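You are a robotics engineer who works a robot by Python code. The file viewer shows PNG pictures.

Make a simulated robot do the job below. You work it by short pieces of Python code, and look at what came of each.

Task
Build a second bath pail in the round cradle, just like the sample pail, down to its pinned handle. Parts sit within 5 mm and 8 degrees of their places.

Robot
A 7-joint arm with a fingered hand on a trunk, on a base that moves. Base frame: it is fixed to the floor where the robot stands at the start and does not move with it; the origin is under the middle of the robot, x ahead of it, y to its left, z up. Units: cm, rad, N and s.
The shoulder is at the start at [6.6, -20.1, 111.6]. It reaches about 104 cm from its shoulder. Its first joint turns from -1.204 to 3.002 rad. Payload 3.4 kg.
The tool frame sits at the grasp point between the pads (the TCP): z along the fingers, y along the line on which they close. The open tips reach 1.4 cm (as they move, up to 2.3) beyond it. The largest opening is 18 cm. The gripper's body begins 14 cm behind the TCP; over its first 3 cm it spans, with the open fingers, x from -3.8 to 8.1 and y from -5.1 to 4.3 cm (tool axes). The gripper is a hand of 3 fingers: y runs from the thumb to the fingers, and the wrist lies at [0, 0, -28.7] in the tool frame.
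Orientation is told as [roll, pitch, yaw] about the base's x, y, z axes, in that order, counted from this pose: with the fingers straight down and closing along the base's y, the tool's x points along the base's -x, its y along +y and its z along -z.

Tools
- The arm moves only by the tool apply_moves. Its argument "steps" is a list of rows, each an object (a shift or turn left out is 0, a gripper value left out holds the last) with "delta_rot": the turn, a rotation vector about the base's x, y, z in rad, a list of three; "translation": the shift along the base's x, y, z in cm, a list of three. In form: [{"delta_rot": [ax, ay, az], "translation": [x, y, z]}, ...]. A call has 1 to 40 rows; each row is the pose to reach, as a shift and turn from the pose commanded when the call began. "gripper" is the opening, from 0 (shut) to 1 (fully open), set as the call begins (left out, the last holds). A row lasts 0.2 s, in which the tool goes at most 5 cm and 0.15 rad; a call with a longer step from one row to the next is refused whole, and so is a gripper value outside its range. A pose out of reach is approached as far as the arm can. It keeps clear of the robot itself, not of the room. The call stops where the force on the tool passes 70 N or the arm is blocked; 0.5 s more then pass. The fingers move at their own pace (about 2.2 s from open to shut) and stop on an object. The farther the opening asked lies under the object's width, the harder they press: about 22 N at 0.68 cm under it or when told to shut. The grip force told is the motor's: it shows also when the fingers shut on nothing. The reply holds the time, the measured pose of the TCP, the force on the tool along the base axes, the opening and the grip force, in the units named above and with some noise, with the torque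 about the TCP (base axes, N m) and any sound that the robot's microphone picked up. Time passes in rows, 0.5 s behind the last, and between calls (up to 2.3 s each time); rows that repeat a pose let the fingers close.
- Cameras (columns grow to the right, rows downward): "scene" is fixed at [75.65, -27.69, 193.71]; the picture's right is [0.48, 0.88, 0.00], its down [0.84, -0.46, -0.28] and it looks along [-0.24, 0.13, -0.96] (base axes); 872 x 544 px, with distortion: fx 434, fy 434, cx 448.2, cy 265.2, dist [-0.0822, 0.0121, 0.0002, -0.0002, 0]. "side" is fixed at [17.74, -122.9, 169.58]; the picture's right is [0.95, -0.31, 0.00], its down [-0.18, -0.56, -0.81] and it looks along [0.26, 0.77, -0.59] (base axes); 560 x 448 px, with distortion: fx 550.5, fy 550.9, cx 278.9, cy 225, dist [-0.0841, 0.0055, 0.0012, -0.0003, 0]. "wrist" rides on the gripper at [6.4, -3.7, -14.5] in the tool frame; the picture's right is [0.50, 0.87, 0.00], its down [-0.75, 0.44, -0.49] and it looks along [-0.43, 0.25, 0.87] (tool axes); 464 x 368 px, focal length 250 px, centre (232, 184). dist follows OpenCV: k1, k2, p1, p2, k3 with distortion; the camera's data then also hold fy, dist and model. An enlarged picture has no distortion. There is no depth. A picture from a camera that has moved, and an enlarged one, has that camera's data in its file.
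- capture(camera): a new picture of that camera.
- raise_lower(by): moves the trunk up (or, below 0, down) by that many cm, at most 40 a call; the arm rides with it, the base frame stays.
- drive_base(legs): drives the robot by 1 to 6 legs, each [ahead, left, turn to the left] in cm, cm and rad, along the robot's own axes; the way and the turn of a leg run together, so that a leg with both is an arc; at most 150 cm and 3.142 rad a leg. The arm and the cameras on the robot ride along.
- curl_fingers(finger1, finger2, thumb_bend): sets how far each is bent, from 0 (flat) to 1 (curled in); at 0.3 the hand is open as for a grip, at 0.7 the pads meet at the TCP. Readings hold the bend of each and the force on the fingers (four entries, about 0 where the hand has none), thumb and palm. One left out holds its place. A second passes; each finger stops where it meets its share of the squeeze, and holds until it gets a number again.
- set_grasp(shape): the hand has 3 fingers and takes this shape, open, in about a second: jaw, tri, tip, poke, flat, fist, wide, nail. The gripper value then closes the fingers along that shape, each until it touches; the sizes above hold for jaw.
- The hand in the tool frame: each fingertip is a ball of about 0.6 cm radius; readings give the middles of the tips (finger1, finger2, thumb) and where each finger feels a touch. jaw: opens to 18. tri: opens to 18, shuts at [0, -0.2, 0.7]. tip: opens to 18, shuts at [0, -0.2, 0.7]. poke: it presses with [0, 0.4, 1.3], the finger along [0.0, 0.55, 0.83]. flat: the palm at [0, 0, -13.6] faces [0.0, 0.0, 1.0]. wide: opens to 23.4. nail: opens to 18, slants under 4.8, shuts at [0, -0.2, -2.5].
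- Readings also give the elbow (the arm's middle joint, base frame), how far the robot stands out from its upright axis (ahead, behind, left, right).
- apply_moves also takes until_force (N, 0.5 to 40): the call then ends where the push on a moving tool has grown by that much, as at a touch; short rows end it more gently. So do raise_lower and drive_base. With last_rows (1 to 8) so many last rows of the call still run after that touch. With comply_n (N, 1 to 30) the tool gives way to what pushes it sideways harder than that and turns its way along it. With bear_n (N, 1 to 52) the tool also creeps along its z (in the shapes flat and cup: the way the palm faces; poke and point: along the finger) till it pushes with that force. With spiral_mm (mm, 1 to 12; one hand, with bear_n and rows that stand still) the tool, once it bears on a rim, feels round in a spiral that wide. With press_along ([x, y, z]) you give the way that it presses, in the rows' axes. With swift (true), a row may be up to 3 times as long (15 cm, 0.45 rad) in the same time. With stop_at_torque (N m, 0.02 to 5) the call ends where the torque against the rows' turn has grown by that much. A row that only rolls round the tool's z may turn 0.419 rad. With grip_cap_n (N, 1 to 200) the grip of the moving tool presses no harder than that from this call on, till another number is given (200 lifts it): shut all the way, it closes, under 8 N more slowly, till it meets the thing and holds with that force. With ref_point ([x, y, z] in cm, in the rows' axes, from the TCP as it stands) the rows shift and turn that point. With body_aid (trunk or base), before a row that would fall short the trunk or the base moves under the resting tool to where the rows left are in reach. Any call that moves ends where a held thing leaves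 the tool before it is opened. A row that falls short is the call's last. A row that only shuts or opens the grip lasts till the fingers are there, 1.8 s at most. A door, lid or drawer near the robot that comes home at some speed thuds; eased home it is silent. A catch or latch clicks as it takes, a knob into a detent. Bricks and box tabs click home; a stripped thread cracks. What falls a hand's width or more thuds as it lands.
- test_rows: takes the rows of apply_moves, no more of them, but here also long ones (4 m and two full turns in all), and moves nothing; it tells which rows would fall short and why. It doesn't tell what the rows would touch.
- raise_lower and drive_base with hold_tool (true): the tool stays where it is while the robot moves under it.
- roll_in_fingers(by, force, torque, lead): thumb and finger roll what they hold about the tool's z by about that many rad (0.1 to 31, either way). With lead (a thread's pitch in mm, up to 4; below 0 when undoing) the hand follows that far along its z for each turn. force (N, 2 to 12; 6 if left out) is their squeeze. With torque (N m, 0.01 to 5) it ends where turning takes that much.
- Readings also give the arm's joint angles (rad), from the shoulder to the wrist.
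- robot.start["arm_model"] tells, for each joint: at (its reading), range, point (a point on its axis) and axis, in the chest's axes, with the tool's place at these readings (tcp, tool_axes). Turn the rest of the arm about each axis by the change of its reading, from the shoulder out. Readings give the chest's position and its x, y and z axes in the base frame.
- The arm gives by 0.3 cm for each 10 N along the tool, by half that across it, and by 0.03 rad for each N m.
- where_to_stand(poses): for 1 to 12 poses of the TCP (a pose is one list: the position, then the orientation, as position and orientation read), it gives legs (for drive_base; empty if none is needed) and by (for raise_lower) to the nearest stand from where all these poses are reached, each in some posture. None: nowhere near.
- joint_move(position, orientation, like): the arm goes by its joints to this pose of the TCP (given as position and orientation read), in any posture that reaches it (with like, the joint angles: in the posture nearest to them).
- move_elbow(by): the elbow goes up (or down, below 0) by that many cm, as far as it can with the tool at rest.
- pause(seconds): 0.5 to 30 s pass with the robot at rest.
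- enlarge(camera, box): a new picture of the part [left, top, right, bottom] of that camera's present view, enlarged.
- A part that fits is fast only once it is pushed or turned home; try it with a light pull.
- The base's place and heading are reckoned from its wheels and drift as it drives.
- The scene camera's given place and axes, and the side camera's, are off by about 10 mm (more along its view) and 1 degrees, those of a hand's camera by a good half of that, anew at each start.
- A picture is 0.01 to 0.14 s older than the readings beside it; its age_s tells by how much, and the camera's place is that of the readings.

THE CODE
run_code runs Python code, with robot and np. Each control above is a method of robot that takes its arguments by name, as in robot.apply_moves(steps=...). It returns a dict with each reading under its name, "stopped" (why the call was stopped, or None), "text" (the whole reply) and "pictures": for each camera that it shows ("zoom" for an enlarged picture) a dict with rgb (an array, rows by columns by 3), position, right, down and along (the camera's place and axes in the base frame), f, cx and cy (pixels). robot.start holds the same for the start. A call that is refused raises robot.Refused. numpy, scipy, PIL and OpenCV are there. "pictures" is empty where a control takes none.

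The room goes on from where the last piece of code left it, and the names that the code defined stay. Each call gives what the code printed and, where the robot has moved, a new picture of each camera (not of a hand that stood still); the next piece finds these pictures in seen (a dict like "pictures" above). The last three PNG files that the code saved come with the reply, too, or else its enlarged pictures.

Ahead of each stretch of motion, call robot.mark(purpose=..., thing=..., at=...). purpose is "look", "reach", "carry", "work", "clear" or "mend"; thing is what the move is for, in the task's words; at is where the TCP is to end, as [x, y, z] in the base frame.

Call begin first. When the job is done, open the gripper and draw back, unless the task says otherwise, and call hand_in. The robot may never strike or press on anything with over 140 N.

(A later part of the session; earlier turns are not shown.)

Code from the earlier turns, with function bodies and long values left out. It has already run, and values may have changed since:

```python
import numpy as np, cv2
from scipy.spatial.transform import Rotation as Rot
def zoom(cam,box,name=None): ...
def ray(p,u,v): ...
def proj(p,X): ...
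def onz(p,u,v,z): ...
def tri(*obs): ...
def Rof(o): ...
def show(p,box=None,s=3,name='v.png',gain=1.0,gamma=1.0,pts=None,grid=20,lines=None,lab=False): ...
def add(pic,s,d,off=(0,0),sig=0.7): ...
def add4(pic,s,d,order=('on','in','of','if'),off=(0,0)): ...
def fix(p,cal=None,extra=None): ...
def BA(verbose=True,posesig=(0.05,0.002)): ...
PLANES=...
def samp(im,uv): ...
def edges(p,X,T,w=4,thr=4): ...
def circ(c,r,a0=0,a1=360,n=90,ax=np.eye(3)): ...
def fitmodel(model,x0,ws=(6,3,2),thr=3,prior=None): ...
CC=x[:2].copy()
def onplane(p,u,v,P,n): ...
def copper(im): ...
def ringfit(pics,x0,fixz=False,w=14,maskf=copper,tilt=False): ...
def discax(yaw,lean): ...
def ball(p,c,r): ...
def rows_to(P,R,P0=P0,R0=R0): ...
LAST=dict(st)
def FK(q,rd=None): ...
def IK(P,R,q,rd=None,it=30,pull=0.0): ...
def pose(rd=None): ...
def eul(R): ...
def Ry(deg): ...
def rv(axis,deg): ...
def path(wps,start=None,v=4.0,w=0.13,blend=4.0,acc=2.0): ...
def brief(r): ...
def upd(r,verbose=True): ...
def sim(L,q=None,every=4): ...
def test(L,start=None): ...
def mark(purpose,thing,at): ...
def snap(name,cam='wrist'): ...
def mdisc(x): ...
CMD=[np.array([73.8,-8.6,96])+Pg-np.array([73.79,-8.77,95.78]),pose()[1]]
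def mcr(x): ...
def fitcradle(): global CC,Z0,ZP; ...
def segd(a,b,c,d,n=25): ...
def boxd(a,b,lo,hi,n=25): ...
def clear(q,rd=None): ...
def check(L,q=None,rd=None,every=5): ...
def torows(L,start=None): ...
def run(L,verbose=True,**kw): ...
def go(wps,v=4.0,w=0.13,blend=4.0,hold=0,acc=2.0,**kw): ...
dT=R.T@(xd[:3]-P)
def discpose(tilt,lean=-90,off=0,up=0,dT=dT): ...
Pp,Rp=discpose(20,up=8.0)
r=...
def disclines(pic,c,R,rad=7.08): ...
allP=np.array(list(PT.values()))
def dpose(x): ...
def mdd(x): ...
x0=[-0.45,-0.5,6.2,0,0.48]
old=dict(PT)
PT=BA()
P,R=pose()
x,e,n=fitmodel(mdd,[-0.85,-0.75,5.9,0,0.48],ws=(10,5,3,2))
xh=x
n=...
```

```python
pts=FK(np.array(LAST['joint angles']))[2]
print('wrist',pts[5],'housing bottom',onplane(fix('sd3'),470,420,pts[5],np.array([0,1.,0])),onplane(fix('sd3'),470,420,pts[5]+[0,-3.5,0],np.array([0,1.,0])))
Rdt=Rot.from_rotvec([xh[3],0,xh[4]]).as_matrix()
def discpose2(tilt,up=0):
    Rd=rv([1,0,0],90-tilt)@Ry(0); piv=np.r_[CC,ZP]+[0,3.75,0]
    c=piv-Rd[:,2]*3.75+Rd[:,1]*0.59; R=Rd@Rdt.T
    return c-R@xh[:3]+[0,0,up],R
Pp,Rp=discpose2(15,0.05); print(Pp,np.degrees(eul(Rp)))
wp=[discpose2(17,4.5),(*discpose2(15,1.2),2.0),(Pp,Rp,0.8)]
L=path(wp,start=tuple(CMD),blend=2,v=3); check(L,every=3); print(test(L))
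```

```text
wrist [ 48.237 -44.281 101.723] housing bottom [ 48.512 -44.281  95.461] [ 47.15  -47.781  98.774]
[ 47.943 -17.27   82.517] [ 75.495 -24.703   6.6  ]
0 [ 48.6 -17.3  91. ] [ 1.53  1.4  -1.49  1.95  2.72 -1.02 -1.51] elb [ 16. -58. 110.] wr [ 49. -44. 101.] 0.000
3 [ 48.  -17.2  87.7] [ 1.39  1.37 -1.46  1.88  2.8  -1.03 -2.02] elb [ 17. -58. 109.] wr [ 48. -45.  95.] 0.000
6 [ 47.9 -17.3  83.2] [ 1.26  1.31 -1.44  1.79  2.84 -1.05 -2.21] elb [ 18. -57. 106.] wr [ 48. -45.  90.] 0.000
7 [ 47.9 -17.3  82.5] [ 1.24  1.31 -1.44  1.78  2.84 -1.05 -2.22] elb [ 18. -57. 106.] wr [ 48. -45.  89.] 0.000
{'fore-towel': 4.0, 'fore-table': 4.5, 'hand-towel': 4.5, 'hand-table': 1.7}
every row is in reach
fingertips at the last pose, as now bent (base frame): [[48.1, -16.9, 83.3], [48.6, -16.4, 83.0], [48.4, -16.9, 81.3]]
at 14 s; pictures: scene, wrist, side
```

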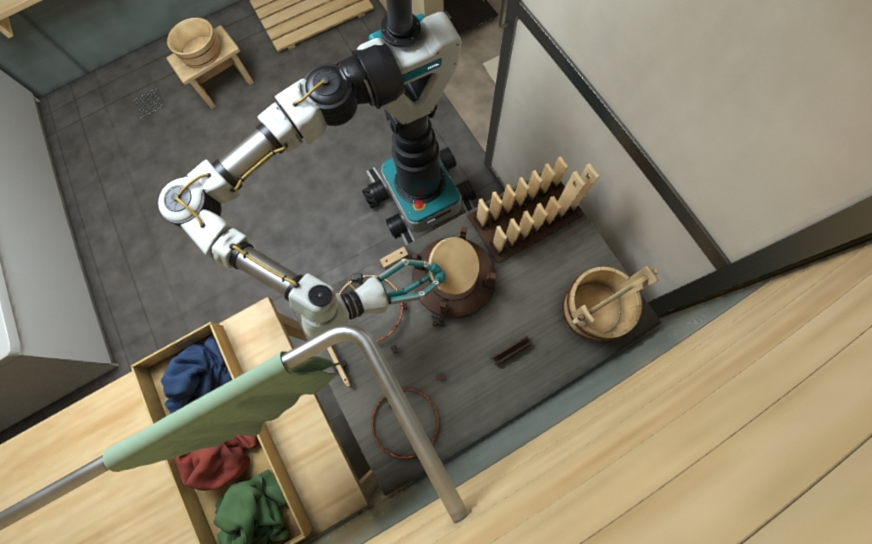

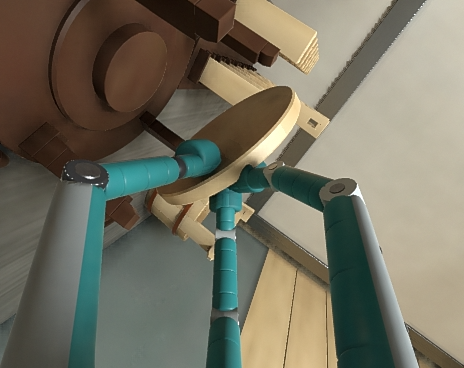

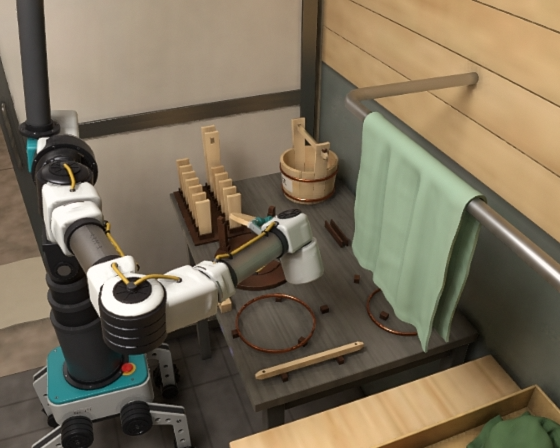

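```python
Pp,Rp=discpose2(16,0.05)
r=go([discpose2(17,4.5),(*discpose2(16,1.2),2.0),(Pp,Rp,0.7)],blend=2,v=3,hold=2)
print(r['text'])
P,R=pose()
zoom('scene',[380,225,525,315],'sc3'); zoom('wrist',[150,70,320,215],'w3_d')
x,e,n=fitmodel(mdd,xh,ws=(6,3,2)); print(x,e,n); c,Rd=dpose(x); print(c,Rd[:,1])
zoom('wrist',[60,10,340,250],'tmp'); show(fix('tmp'),s=2.5,name='a.png',gain=1.8,grid=50)
show(fix('sc3'),s=1.5,name='b.png',lines=[proj(fix('sc3'),X) for k,X,T in mdd(x) if k=='sc3'],grid=50)
```

```text
t 15.8 P [ 47.74 -17.21  82.72] O [ 74.54 -24.52   7.05] F [0.5, -0.5, -0.7] M [-0.08, -0.01, 0.0] w 1.34 ff 21.9 stop None
   err [-0.203  0.001  0.049] [0.12 0.08 0.05]
clock: 15.8
position: [47.74, -17.21, 82.72]
orientation: [1.301, -0.428, 0.123]
wrist_force: [0.5, -0.5, -0.7]
mean force: [0.03, -0.06, -1.49]
moment: [-0.08, -0.01, 0.0]
grip_width: 1.34
finger_force: 21.9
shape: jaw
bend: [0.73, 0.69, 0.66]
finger forces: [0.0, 32.1, 0.1, 0.0, 23.4, 0.1]
fingertips: [[-0.51, 0.54, 0.2], [-0.88, 0.25, 0.68], [0.02, -1.32, 0.62]]
touch: [-, [-0.68, 0.2, 0.62], [-0.04, -1.07, 0.63]]
joint angles: [1.356, 1.326, -1.545, 1.815, 2.852, -1.025, -2.215]
elbow: [18.25, -56.72, 107.44]
joints allow a turn about the tool's z of: [5.236, -0.873]
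trunk travel left (down, up): [-22.5, 31.7]
robot x, y, heading: [-0.07, -0.16, 0.006]
stands out: [54.6, 25.6, 23.9, 64.3]
chest position: [4.9, -0.71, 112.2]
chest axes: [[0.988, 0.0009, -0.1547], [0.0, 1.0, 0.0058], [0.1547, -0.0057, 0.9879]]
[-0.255 -0.636  5.652  0.022  0.414] 0.2652099208747112 182
[ 48.196 -11.836  80.898] [-0.03   0.263  0.964]
at 16 s; pictures: scene, wrist, side, a.png, b.png
```

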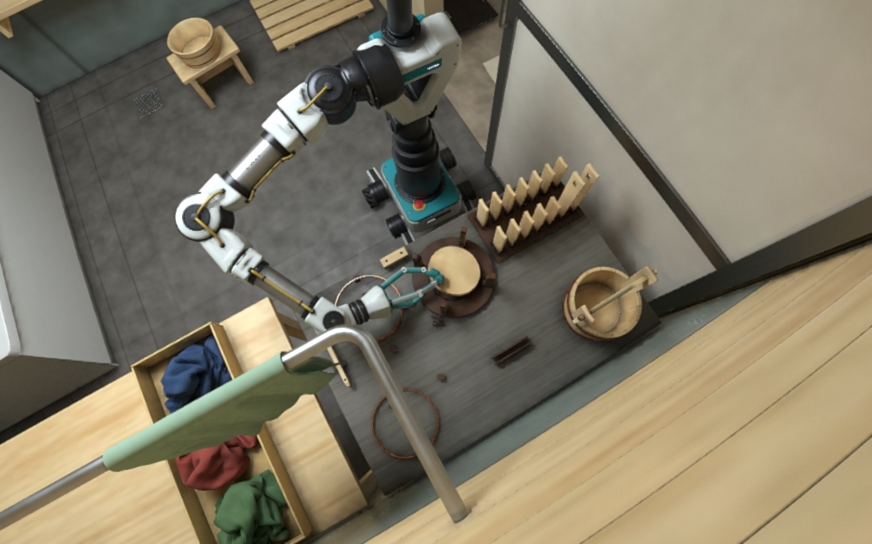

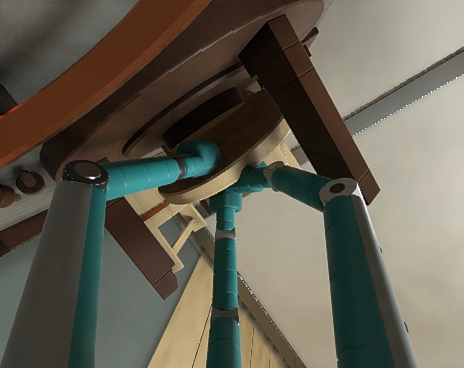

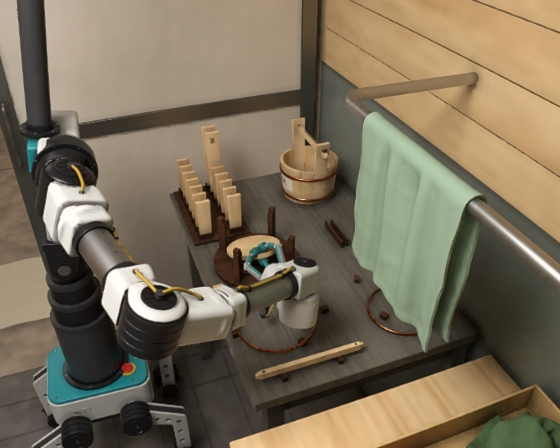

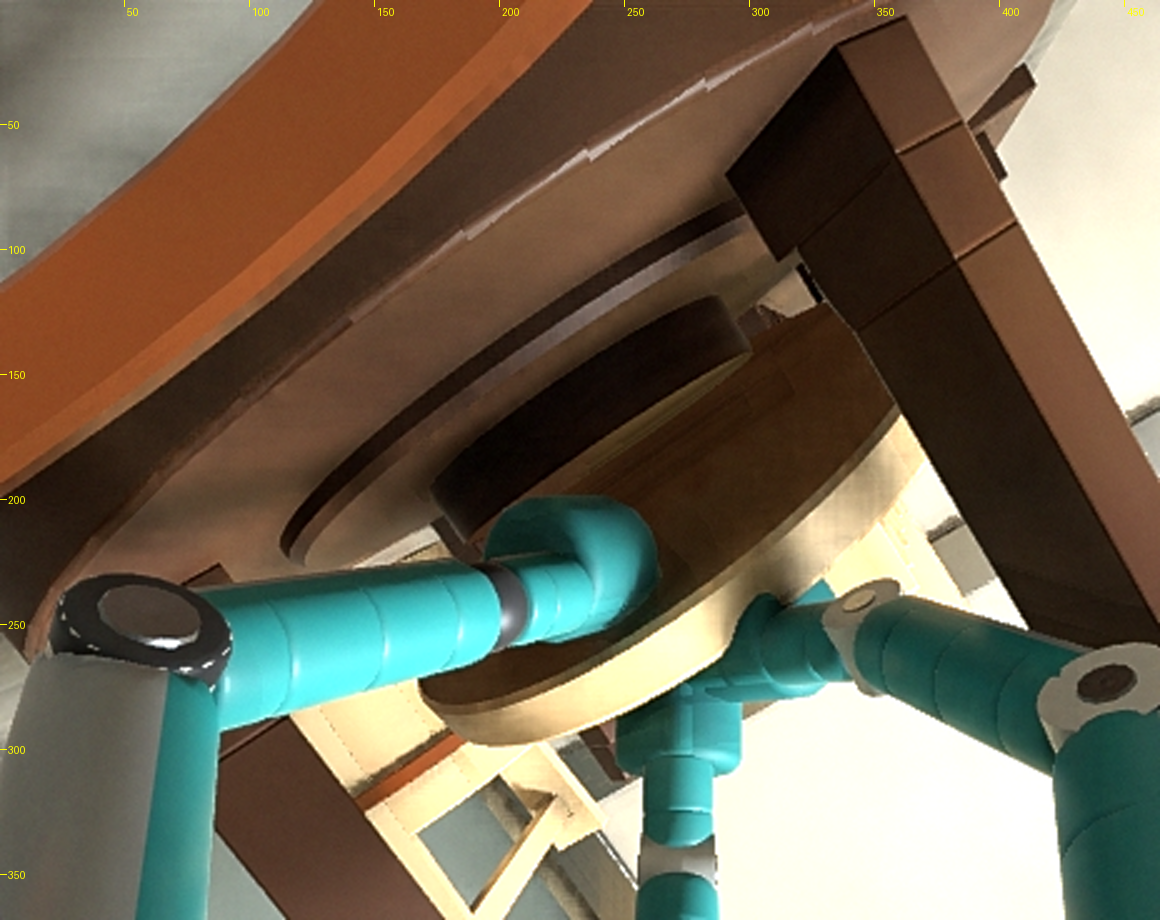

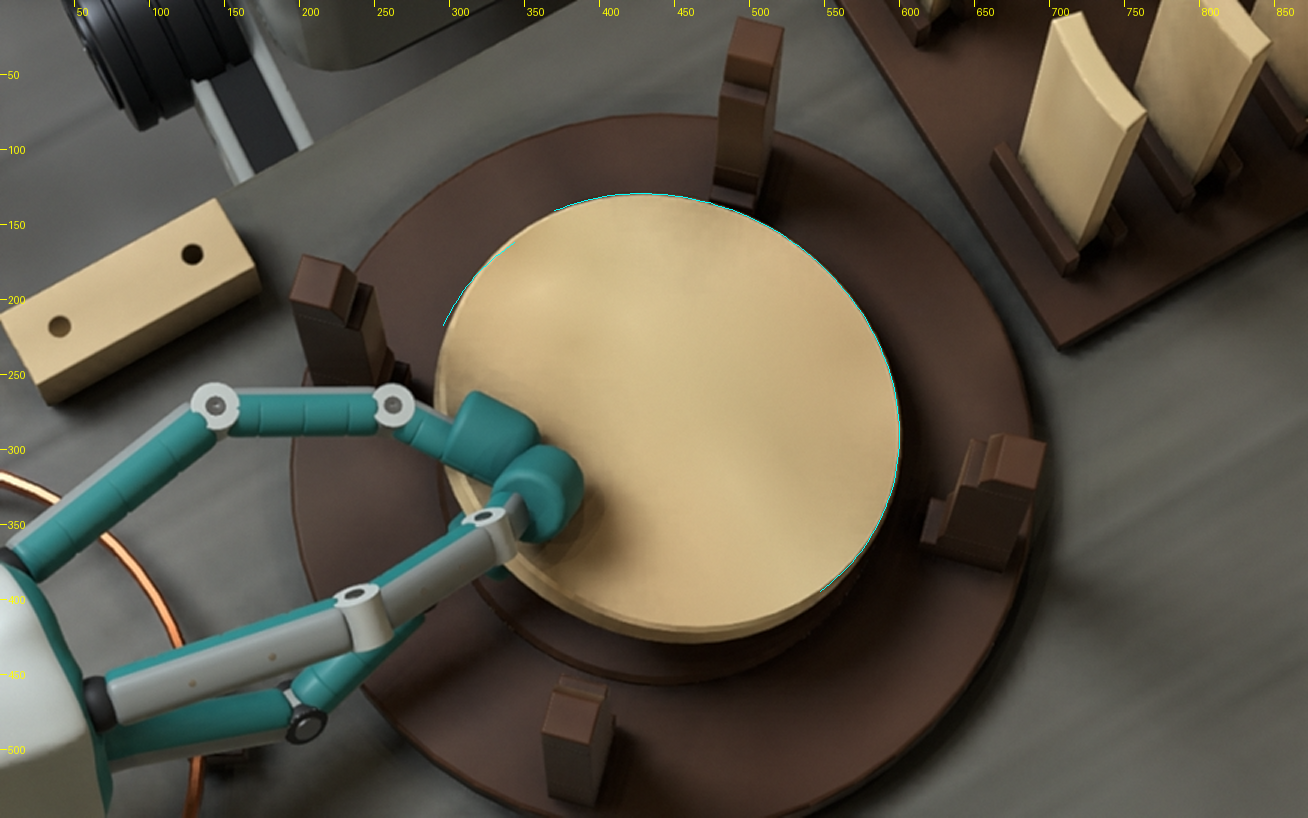

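```python
r=go([(CMD[0]+[0.05,0.25,-0.28],CMD[1])],v=0.3,hold=2); print(r.get('mean force'))
r=upd(robot.curl_fingers(thumb_bend=0.56)); print(r['text'])
zoom('wrist',[60,10,340,250],'tmp'); show(fix('tmp'),s=2.5,name='a.png',gain=1.8,grid=50)
zoom('scene',[380,225,525,315],'sc3'); show(fix('sc3'),s=1.5,name='b.png',lines=[proj(fix('sc3'),circ([*CC,ZP+1.1],7.08)[0])],grid=50)
```

```text
t 16.9 P [ 47.9  -17.    82.48] O [ 74.43 -24.29   7.1 ] F [0.0, -0.3, 0.0] M [0.02, -0.02, -0.02] w 1.31 ff 21.8 stop None
   err [-0.093 -0.039  0.089] [-0.01  0.29  0.06]
[0.1, 0.07, -0.15]
t 18.4 P [ 47.91 -17.01  82.47] O [ 74.43 -24.29   7.1 ] F [0.6, 1.1, -0.5] M [0.0, 0.0, -0.02] w 2.31 ff 0.1 stop None
clock: 18.4
position: [47.91, -17.01, 82.47]
orientation: [1.299, -0.424, 0.124]
wrist_force: [0.6, 1.1, -0.5]
mean force: [-0.1, -0.15, 0.1]
moment: [0.0, 0.0, -0.02]
grip_width: 2.31
finger_force: 0.1
shape: fingers
bend: [0.72, 0.68, 0.57]
finger forces: [0.0, 0.0, 0.1, 0.0, 0.3, 0.0]
fingertips: [[-0.41, 0.58, 0.34], [-1.14, 0.21, 0.85], [-0.08, -3.19, 0.59]]
joint angles: [1.349, 1.319, -1.545, 1.808, 2.852, -1.023, -2.22]
elbow: [18.26, -56.71, 107.32]
trunk travel left (down, up): [-22.5, 31.7]
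robot x, y, heading: [-0.07, -0.16, 0.006]
stands out: [54.7, 25.6, 23.9, 64.2]
chest position: [4.89, -0.71, 112.2]
chest axes: [[0.988, 0.0009, -0.1547], [0.0, 1.0, 0.0058], [0.1547, -0.0057, 0.9879]]
at 18 s; pictures: scene, wrist, side, a.png, b.png
```

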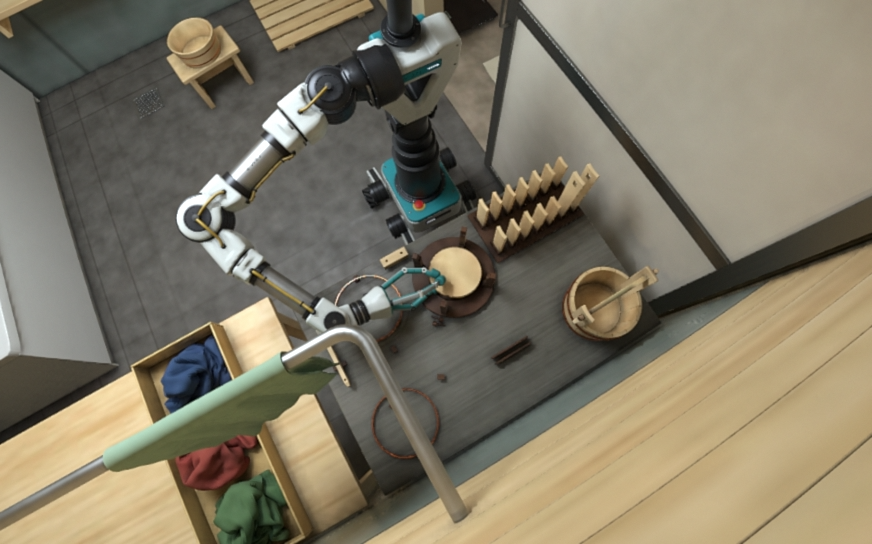

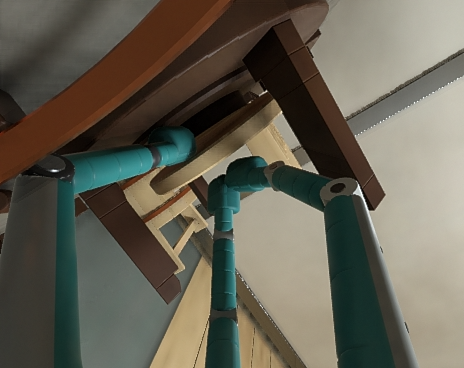

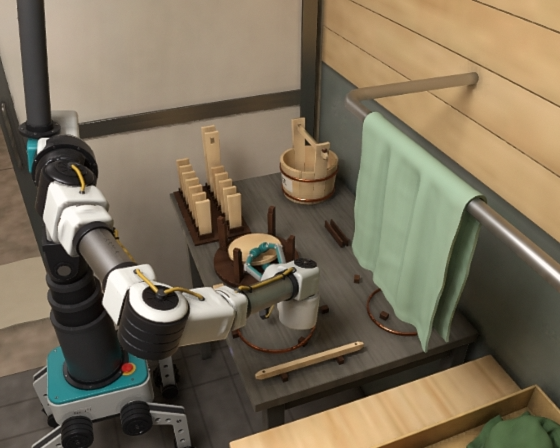

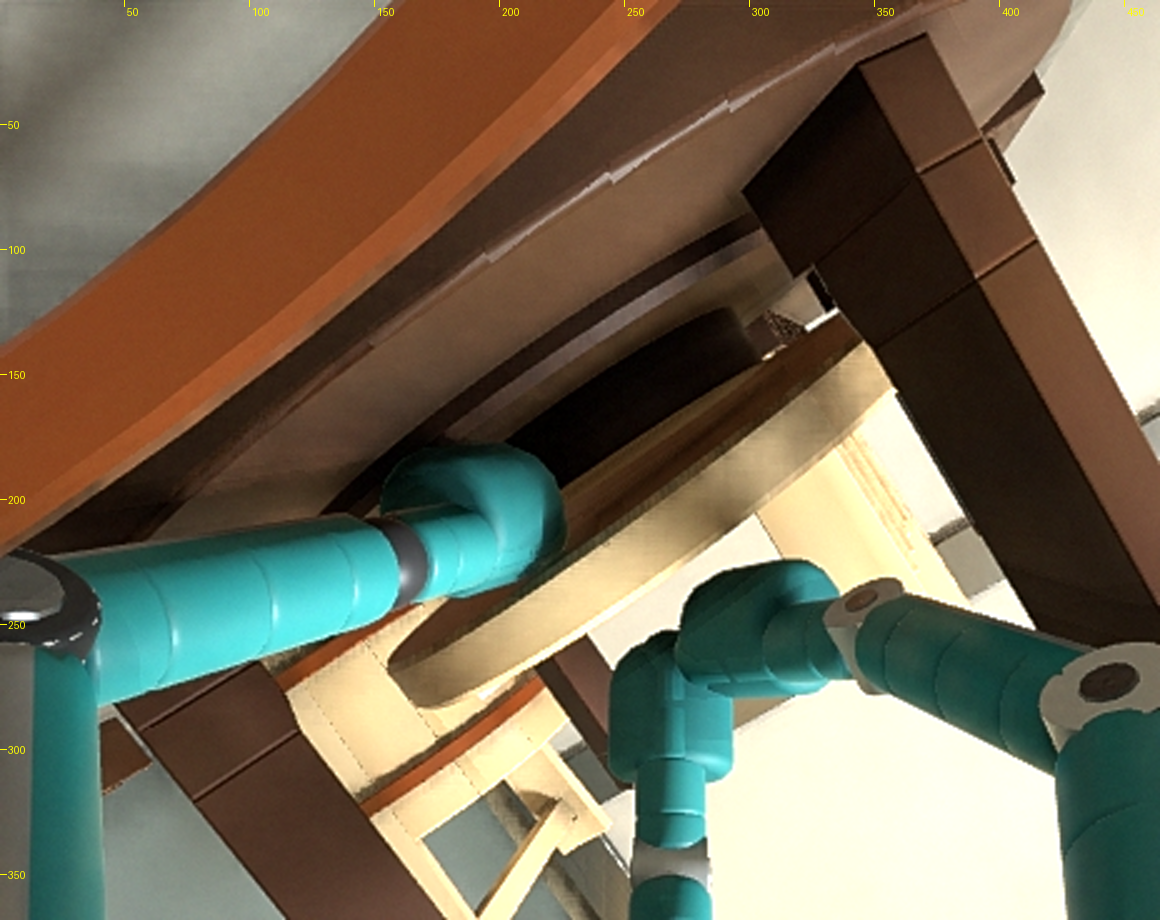

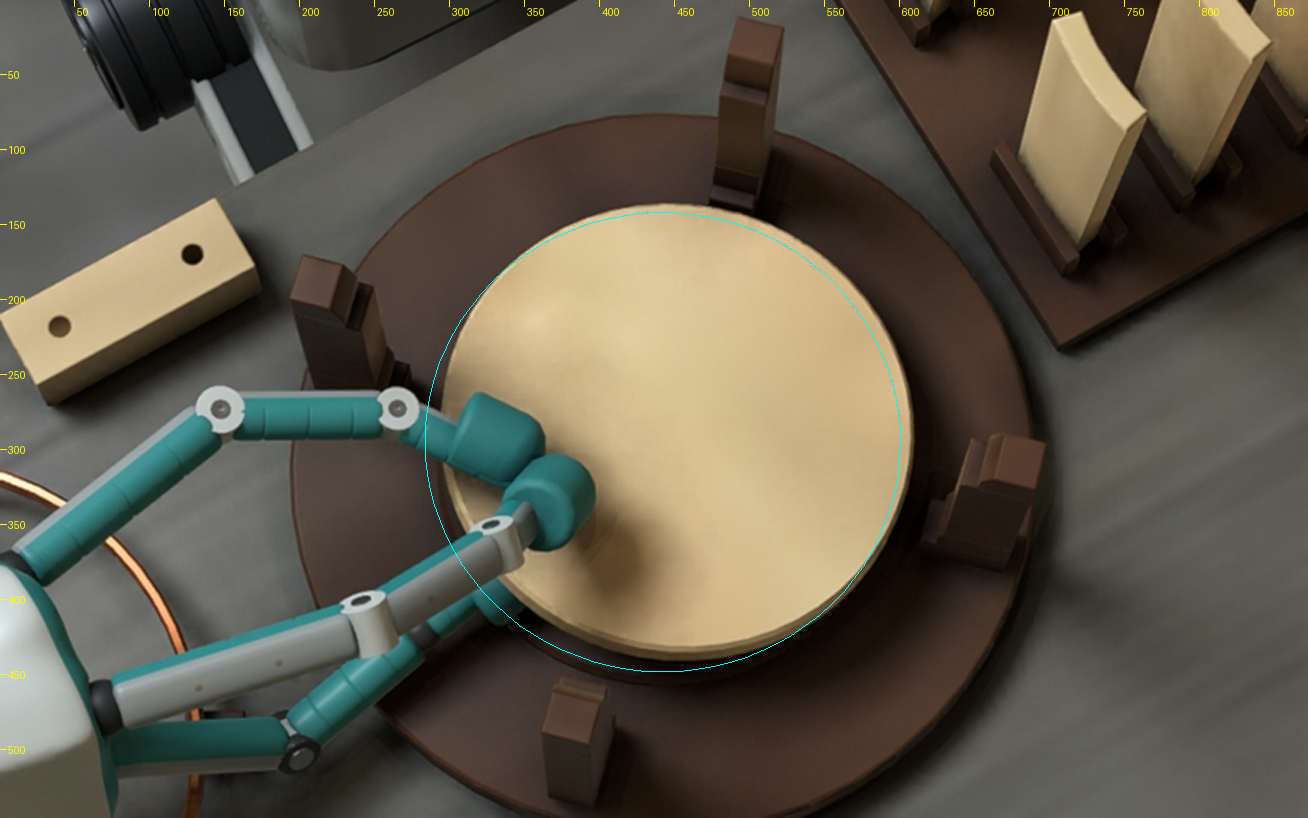

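```python
P,R=pose(); tp=np.array(LAST['fingertips'])@R.T+P; print(tp)
def fitdisc(pic,c0,tilt=0,arc=(-20,200),rad=None):
    Rd=rv([1,0,0],-tilt)
    def m(x):
        c=np.array([x[0],x[1],ZP+0.59+3.75*np.sin(np.radians(tilt))])
        return [(pic,*circ(c+0.49*Rd[:,2],x[2],110,250,ax=Rd.T)),(pic,*circ(c-0.49*Rd[:,2],x[2],-50,20,ax=Rd.T)),(pic,*circ(c+0.49*Rd[:,2],x[2],60,110,n=30,ax=Rd.T))]
    x,e,n=fitmodel(m,[*c0,7.08],ws=(6,3,2),prior=[10,10,rad or 10]); 
    show(fix(pic),s=1.5,name='b.png',lines=[proj(fix(pic),X) for k,X,T in m(x)],grid=50)
    return x,e
tl=np.degrees((tp[2,2]+0.55-ZP)/(CC[1]+3.75-tp[2,1])); print('tilt',tl)
x,e=fitdisc('sc3',CC+[0,0.5],tl); print(x,e,x[:2]-CC)
```

```text
[[ 48.03  -16.508  83.065]
 [ 48.843 -16.012  82.915]
 [ 49.337 -17.122  79.558]]
tilt 6.17548257407122
[ 48.557 -11.641   7.021] 0.261616430015069 [-0.11   0.511]
at 18 s; pictures: b.png
```

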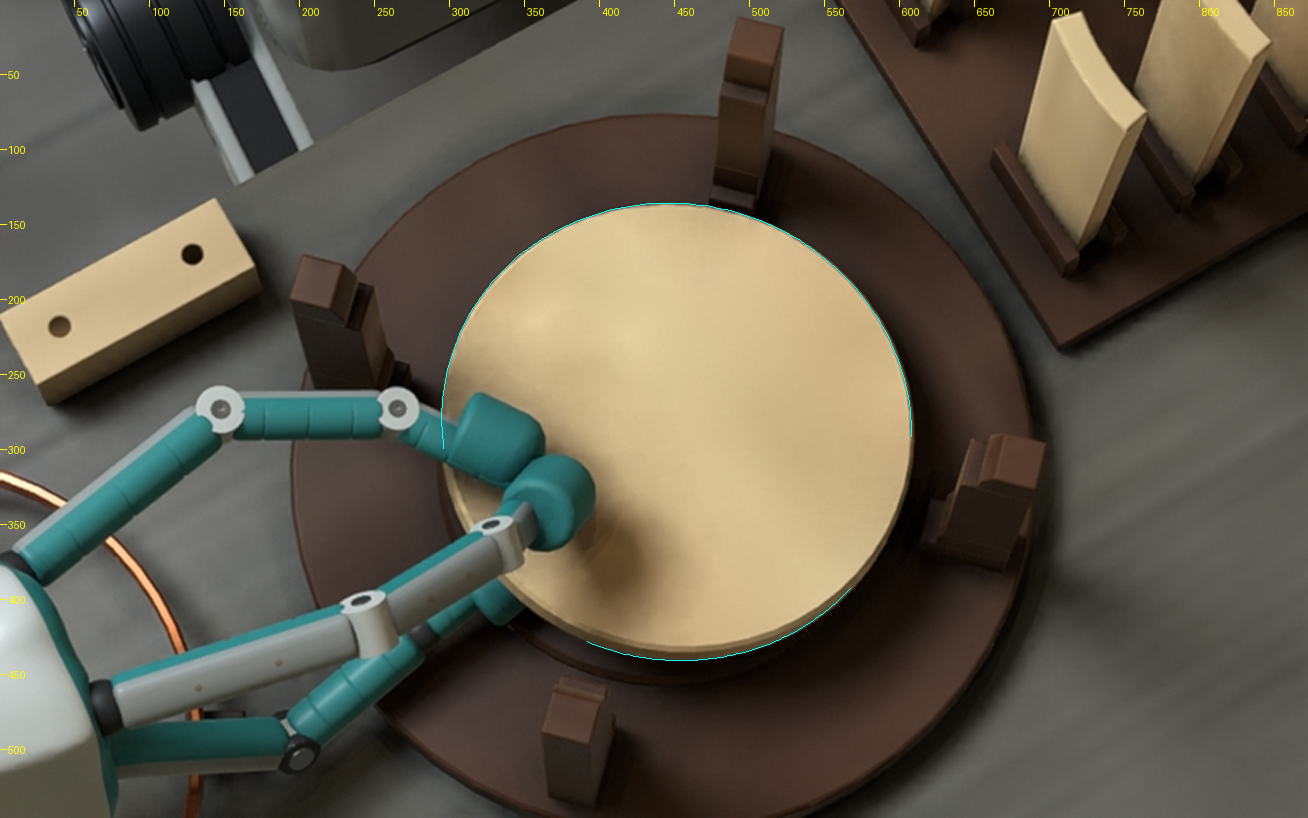

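```python
r=go([(CMD[0]+[0.0,-0.42,0.0],CMD[1])],v=0.4)
r=upd(robot.curl_fingers(thumb_bend=0.505)); print(r['fingertips'],r['finger forces'],r['mean force'])
P,R=pose(); tp=np.array(LAST['fingertips'])@R.T+P; print(tp)
zoom('wrist',[60,10,340,250],'tmp'); show(fix('tmp'),s=2,name='a.png',gain=1.8,grid=50)
zoom('scene',[380,225,525,315],'sc3'); x,e=fitdisc('sc3',CC,0); print(x,e,x[:2]-CC)
```

```text
t 19.2 P [ 47.79 -17.33  82.39] O [ 74.43 -24.29   7.1 ] F [-0.3, -0.6, 0.0] M [0.0, 0.0, -0.02] w 2.7 ff 0.5 stop None
   err [-0.203  0.051 -0.001] [-0.01  0.29  0.06]
t 20.5 P [ 47.59 -17.33  83.05] O [ 74.77 -24.64   7.28] F [-4.6, 0.3, 12.7] M [-0.05, -0.01, -0.07] w 3.78 ff 6.3 stop None
[[-0.41, 0.58, 0.34], [-1.14, 0.21, 0.85], [-0.04, -4.6, 0.78]] [0.1, 0.0, 0.0, 0.0, 13.1, 0.0] [-3.23, 0.71, 8.0]
[[ 47.704 -16.831  83.648]
 [ 48.516 -16.329  83.506]
 [ 49.604 -17.532  78.846]]
[ 48.673 -11.67    7.051] 0.22946528846369305 [0.006 0.483]
at 21 s; pictures: scene, wrist, side, a.png, b.png
```

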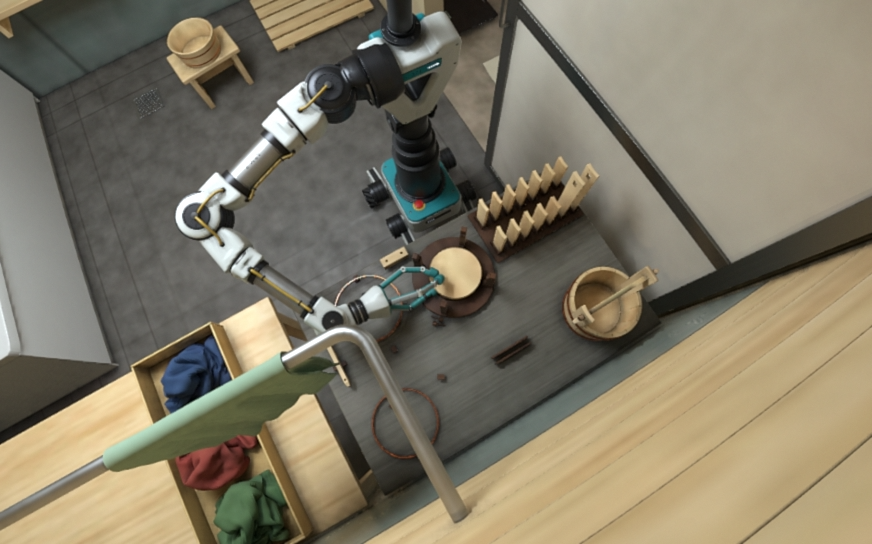

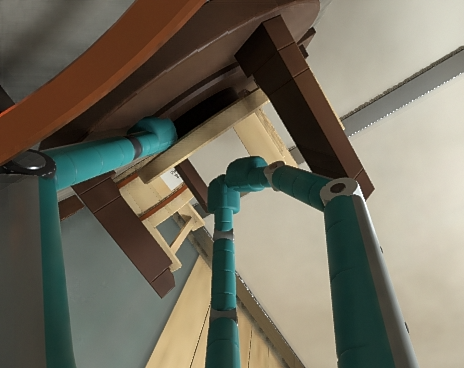

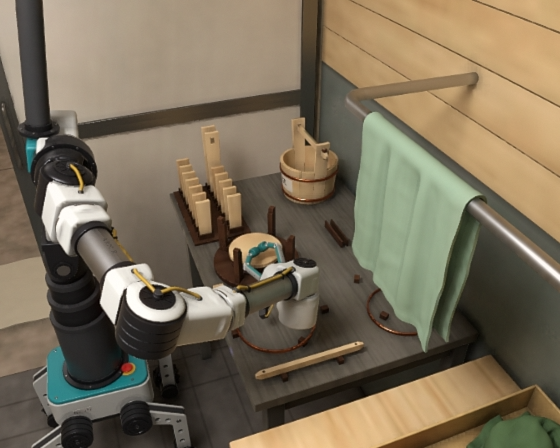

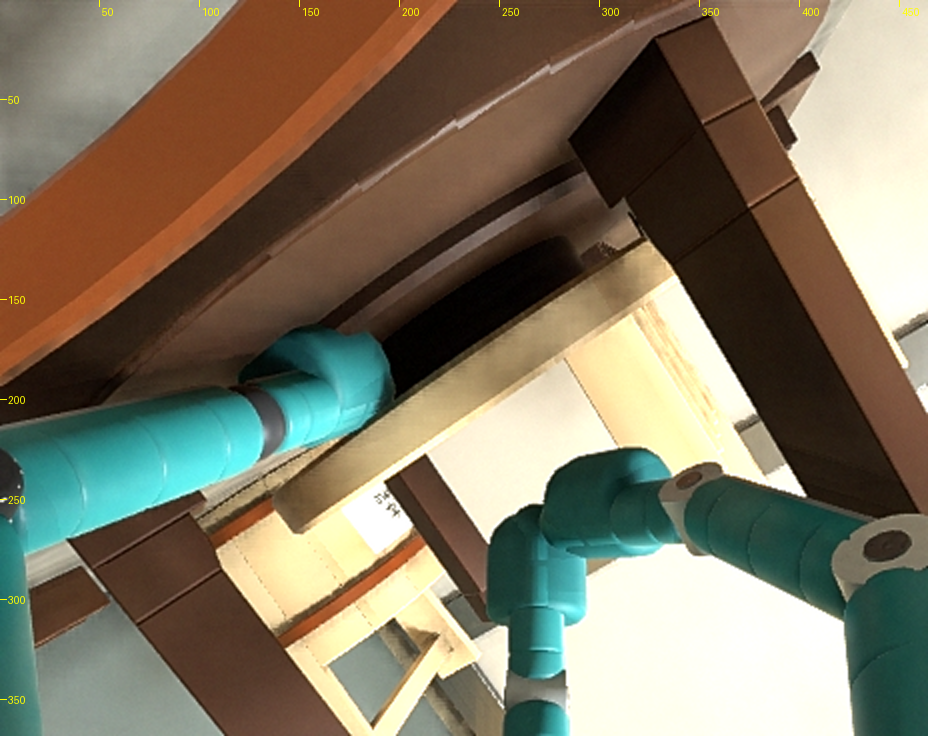

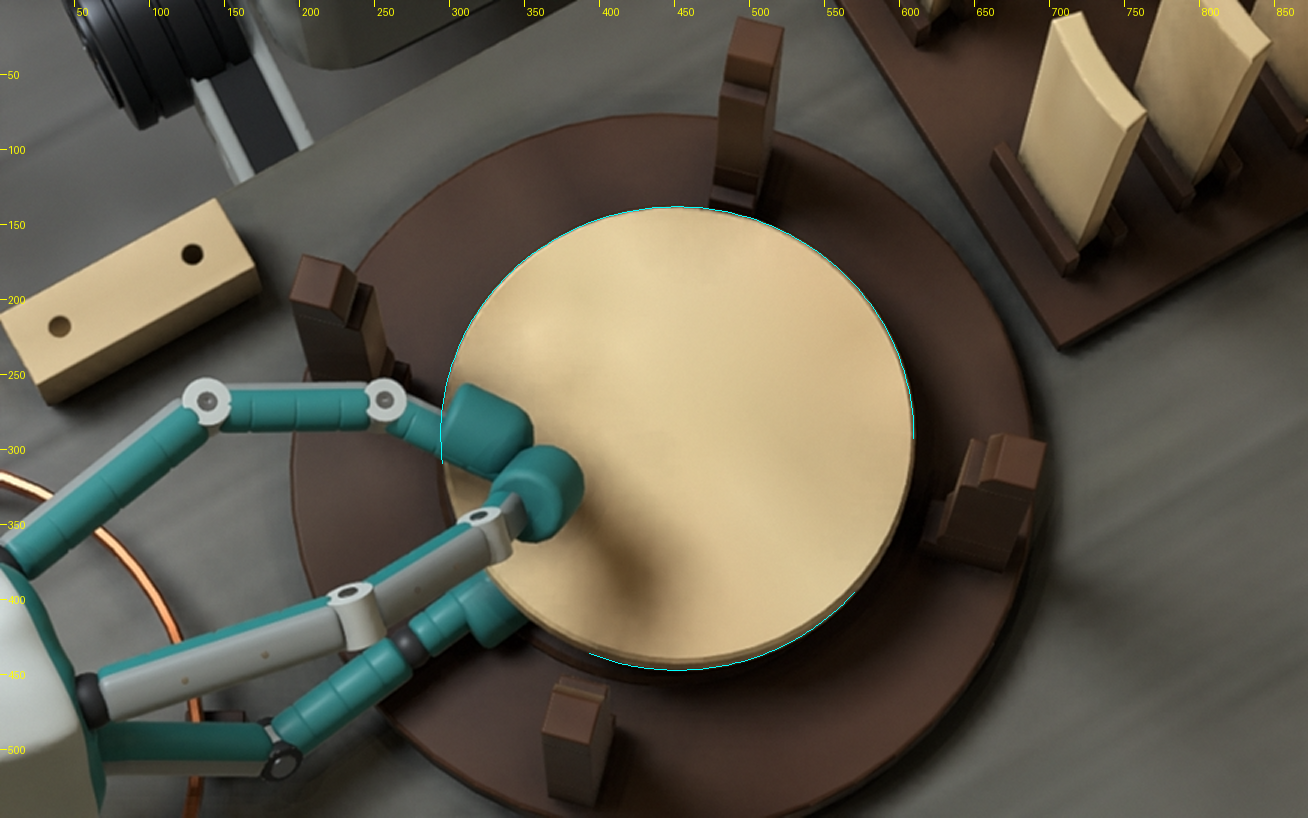

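```python
mark('clear','bottom of the pail',[48.5,-17,95])
R=CMD[1]; P=CMD[0]
Rmid=Rot.from_rotvec(0.45*Rot.from_matrix(Ry(1.8)@R.T).as_rotvec()).as_matrix()@R
wp=[(P+[0,-0.1,0.72],R,0.8),(P+[0,-3.0,0.9],R,1.5),(P+[0.3,-3.6,5],R,3),([48.5,-17,95],Rmid)]
L=path(wp,start=tuple(CMD),blend=1.2); check(L,every=3)
r=run(L)
zoom('scene',[380,225,525,315],'sc3'); x,e=fitdisc('sc3',CC+[0,.4],0); print(x,e,x[:2]-CC)
```

```text
0 [ 48.  -17.6  83. ] [ 1.36  1.32 -1.55  1.79  2.86 -1.04 -2.22] elb [ 18. -57. 107.] wr [ 48. -45.  90.] 0.000
3 [ 48.1 -20.7  85.4] [ 1.38  1.36 -1.51  1.76  2.86 -1.13 -2.18] elb [ 17. -58. 108.] wr [ 48. -49.  92.] 0.000
6 [ 48.4 -19.2  90.8] [ 1.89  1.44 -1.8   2.04  2.55 -0.99 -1.67] elb [ 14. -58. 112.] wr [ 47. -44. 105.] 0.000
9 [ 48.5 -17.2  94.7] [ 2.09  1.37 -1.76  2.23  2.2  -1.06 -1.06] elb [ 16. -58. 115.] wr [ 47. -37. 116.] 0.000
10 [ 48.5 -17.   95. ] [ 2.1   1.36 -1.76  2.24  2.18 -1.07 -1.02] elb [ 17. -58. 115.] wr [ 47. -36. 116.] 0.000
{'fore-towel': 4.7, 'fore-table': 5.5, 'fore-bench': 5.8, 'hand-towel': 5.2, 'hand-table': 2.5, 'hand-bench': 6.3}
t 23.2 P [ 48.4  -17.13  95.17] O [ 40.34 -12.83   8.71] F [-0.7, 0.5, 0.7] M [-0.03, 0.0, 0.0] w 4.4 ff 0.0 stop None
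   err [-0.1  -0.13  0.17] [ 0.07 -0.09 -0.14]
[ 48.741 -11.668   7.057] 0.07329686299391353 [0.073 0.485]
at 23 s; pictures: scene, wrist, side, b.png
```

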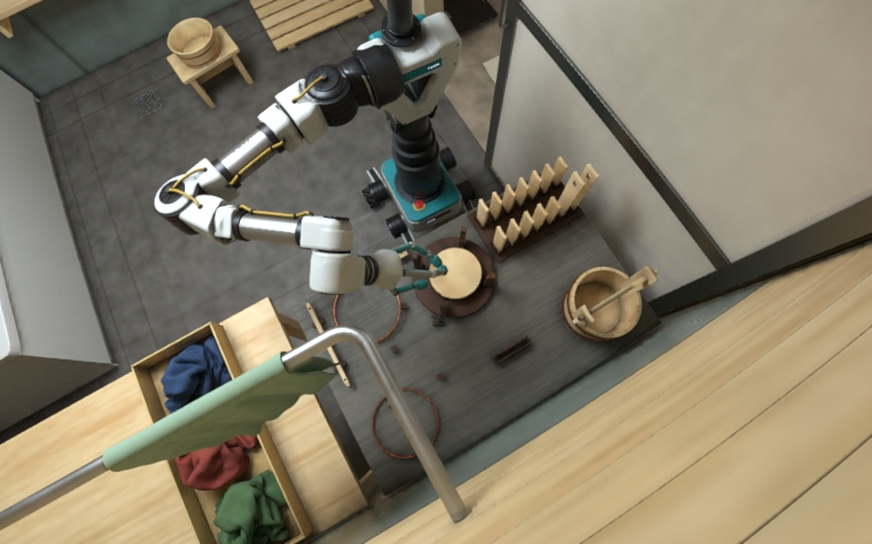

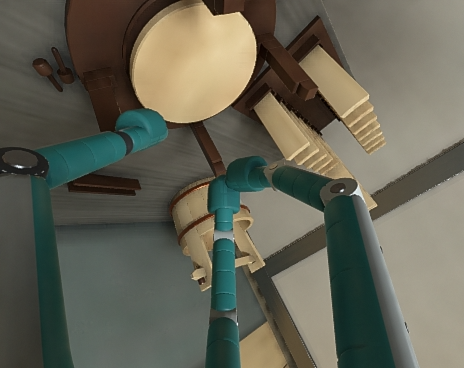

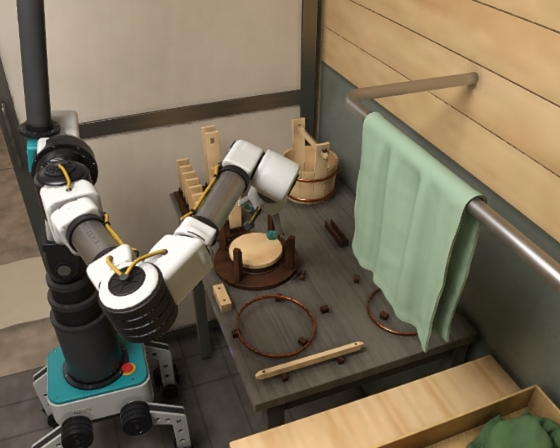

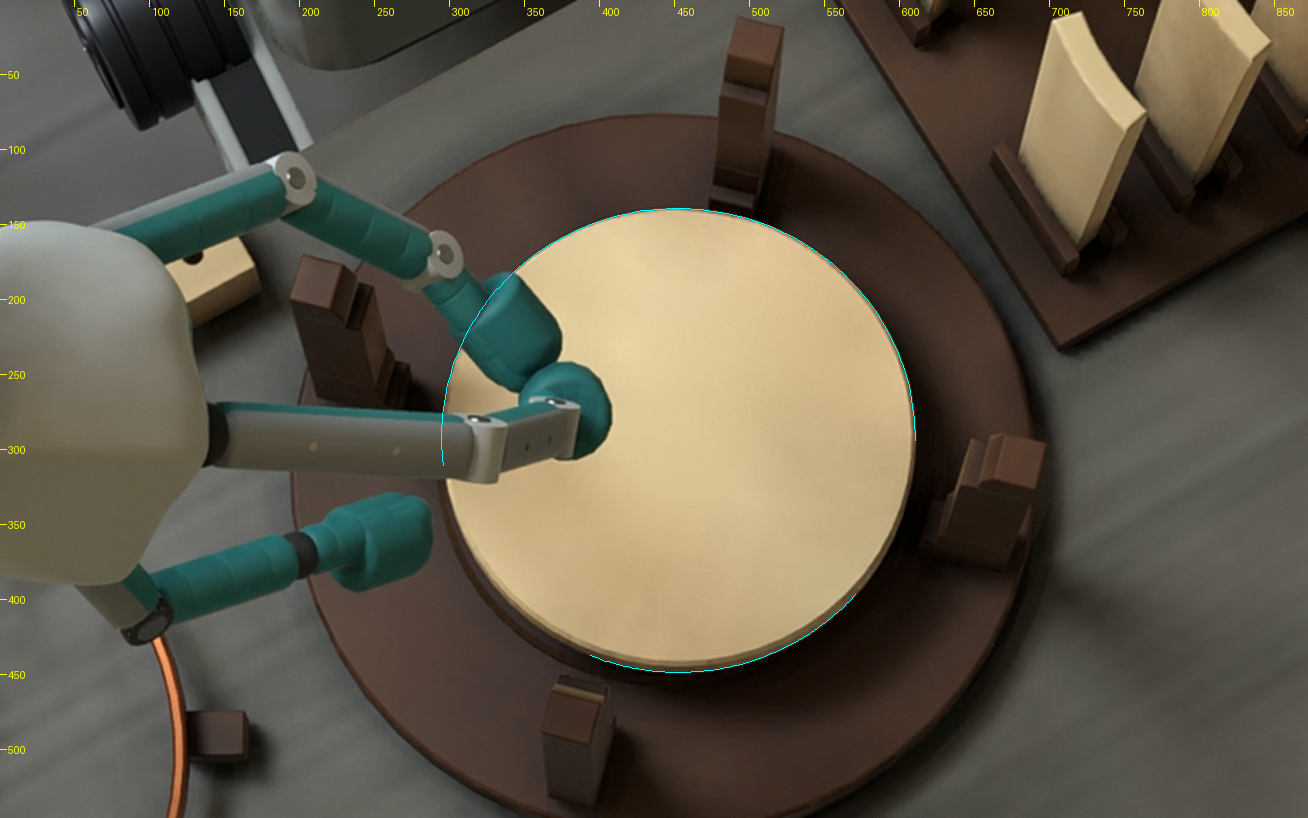

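```python
mark('reach','bottom of the pail (to centre it)',[*CC,80.6])
r=go([([48.6,-13.5,96],rv([1,0,0],12)@Ry(3)),([*CC,91],Ry(1.8))],blend=4,v=2.5,w=0.09,hold=1,gripper=15.9/18)
print(r['text'])
allP=np.array(list(PT.values()))
zoom('wrist',[0,0,464,368],'w4'); show(fix('w4'),s=2.5,name='a.png',pts=proj(fix('w4'),allP),grid=50,gain=1.4,lines=[proj(fix('w4'),circ([48.741,-11.668,ZP+1.1],7.06)[0])])
```

```text
t 25.9 P [ 48.66 -12.18  91.07] O [0.23 0.   1.83] F [-0.2, -0.1, 0.4] M [0.01, -0.03, 0.04] w 15.97 ff 0.0 stop None
   err [-0.007 -0.027  0.07 ] [0.23 0.01 0.03]
clock: 25.9
position: [48.66, -12.18, 91.07]
orientation: [0.004, 0.0, 0.032]
wrist_force: [-0.2, -0.1, 0.4]
moment: [0.01, -0.03, 0.04]
grip_width: 15.97
finger_force: 0.0
shape: jaw
bend: [0.35, 0.35, 0.34]
finger forces: [0.0, 0.0, 0.1, 0.0, 0.0, 0.1]
fingertips: [[7.45, 4.25, 0.81], [-7.43, 4.3, 0.67], [0.0, -8.6, 0.76]]
joint angles: [1.969, 0.819, -1.541, 2.278, 1.819, -1.62, -0.136]
elbow: [34.6, -45.86, 117.73]
joints allow a turn about the tool's z of: [3.142, -2.793]
trunk travel left (down, up): [-22.5, 31.7]
robot x, y, heading: [-0.07, -0.16, 0.006]
stands out: [57.3, 25.6, 23.9, 53.4]
chest position: [5.34, -0.53, 111.13]
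chest axes: [[0.9856, 0.0007, -0.1689], [0.0, 1.0, 0.004], [0.1689, -0.0039, 0.9856]]
at 26 s; pictures: scene, wrist, side, a.png
```

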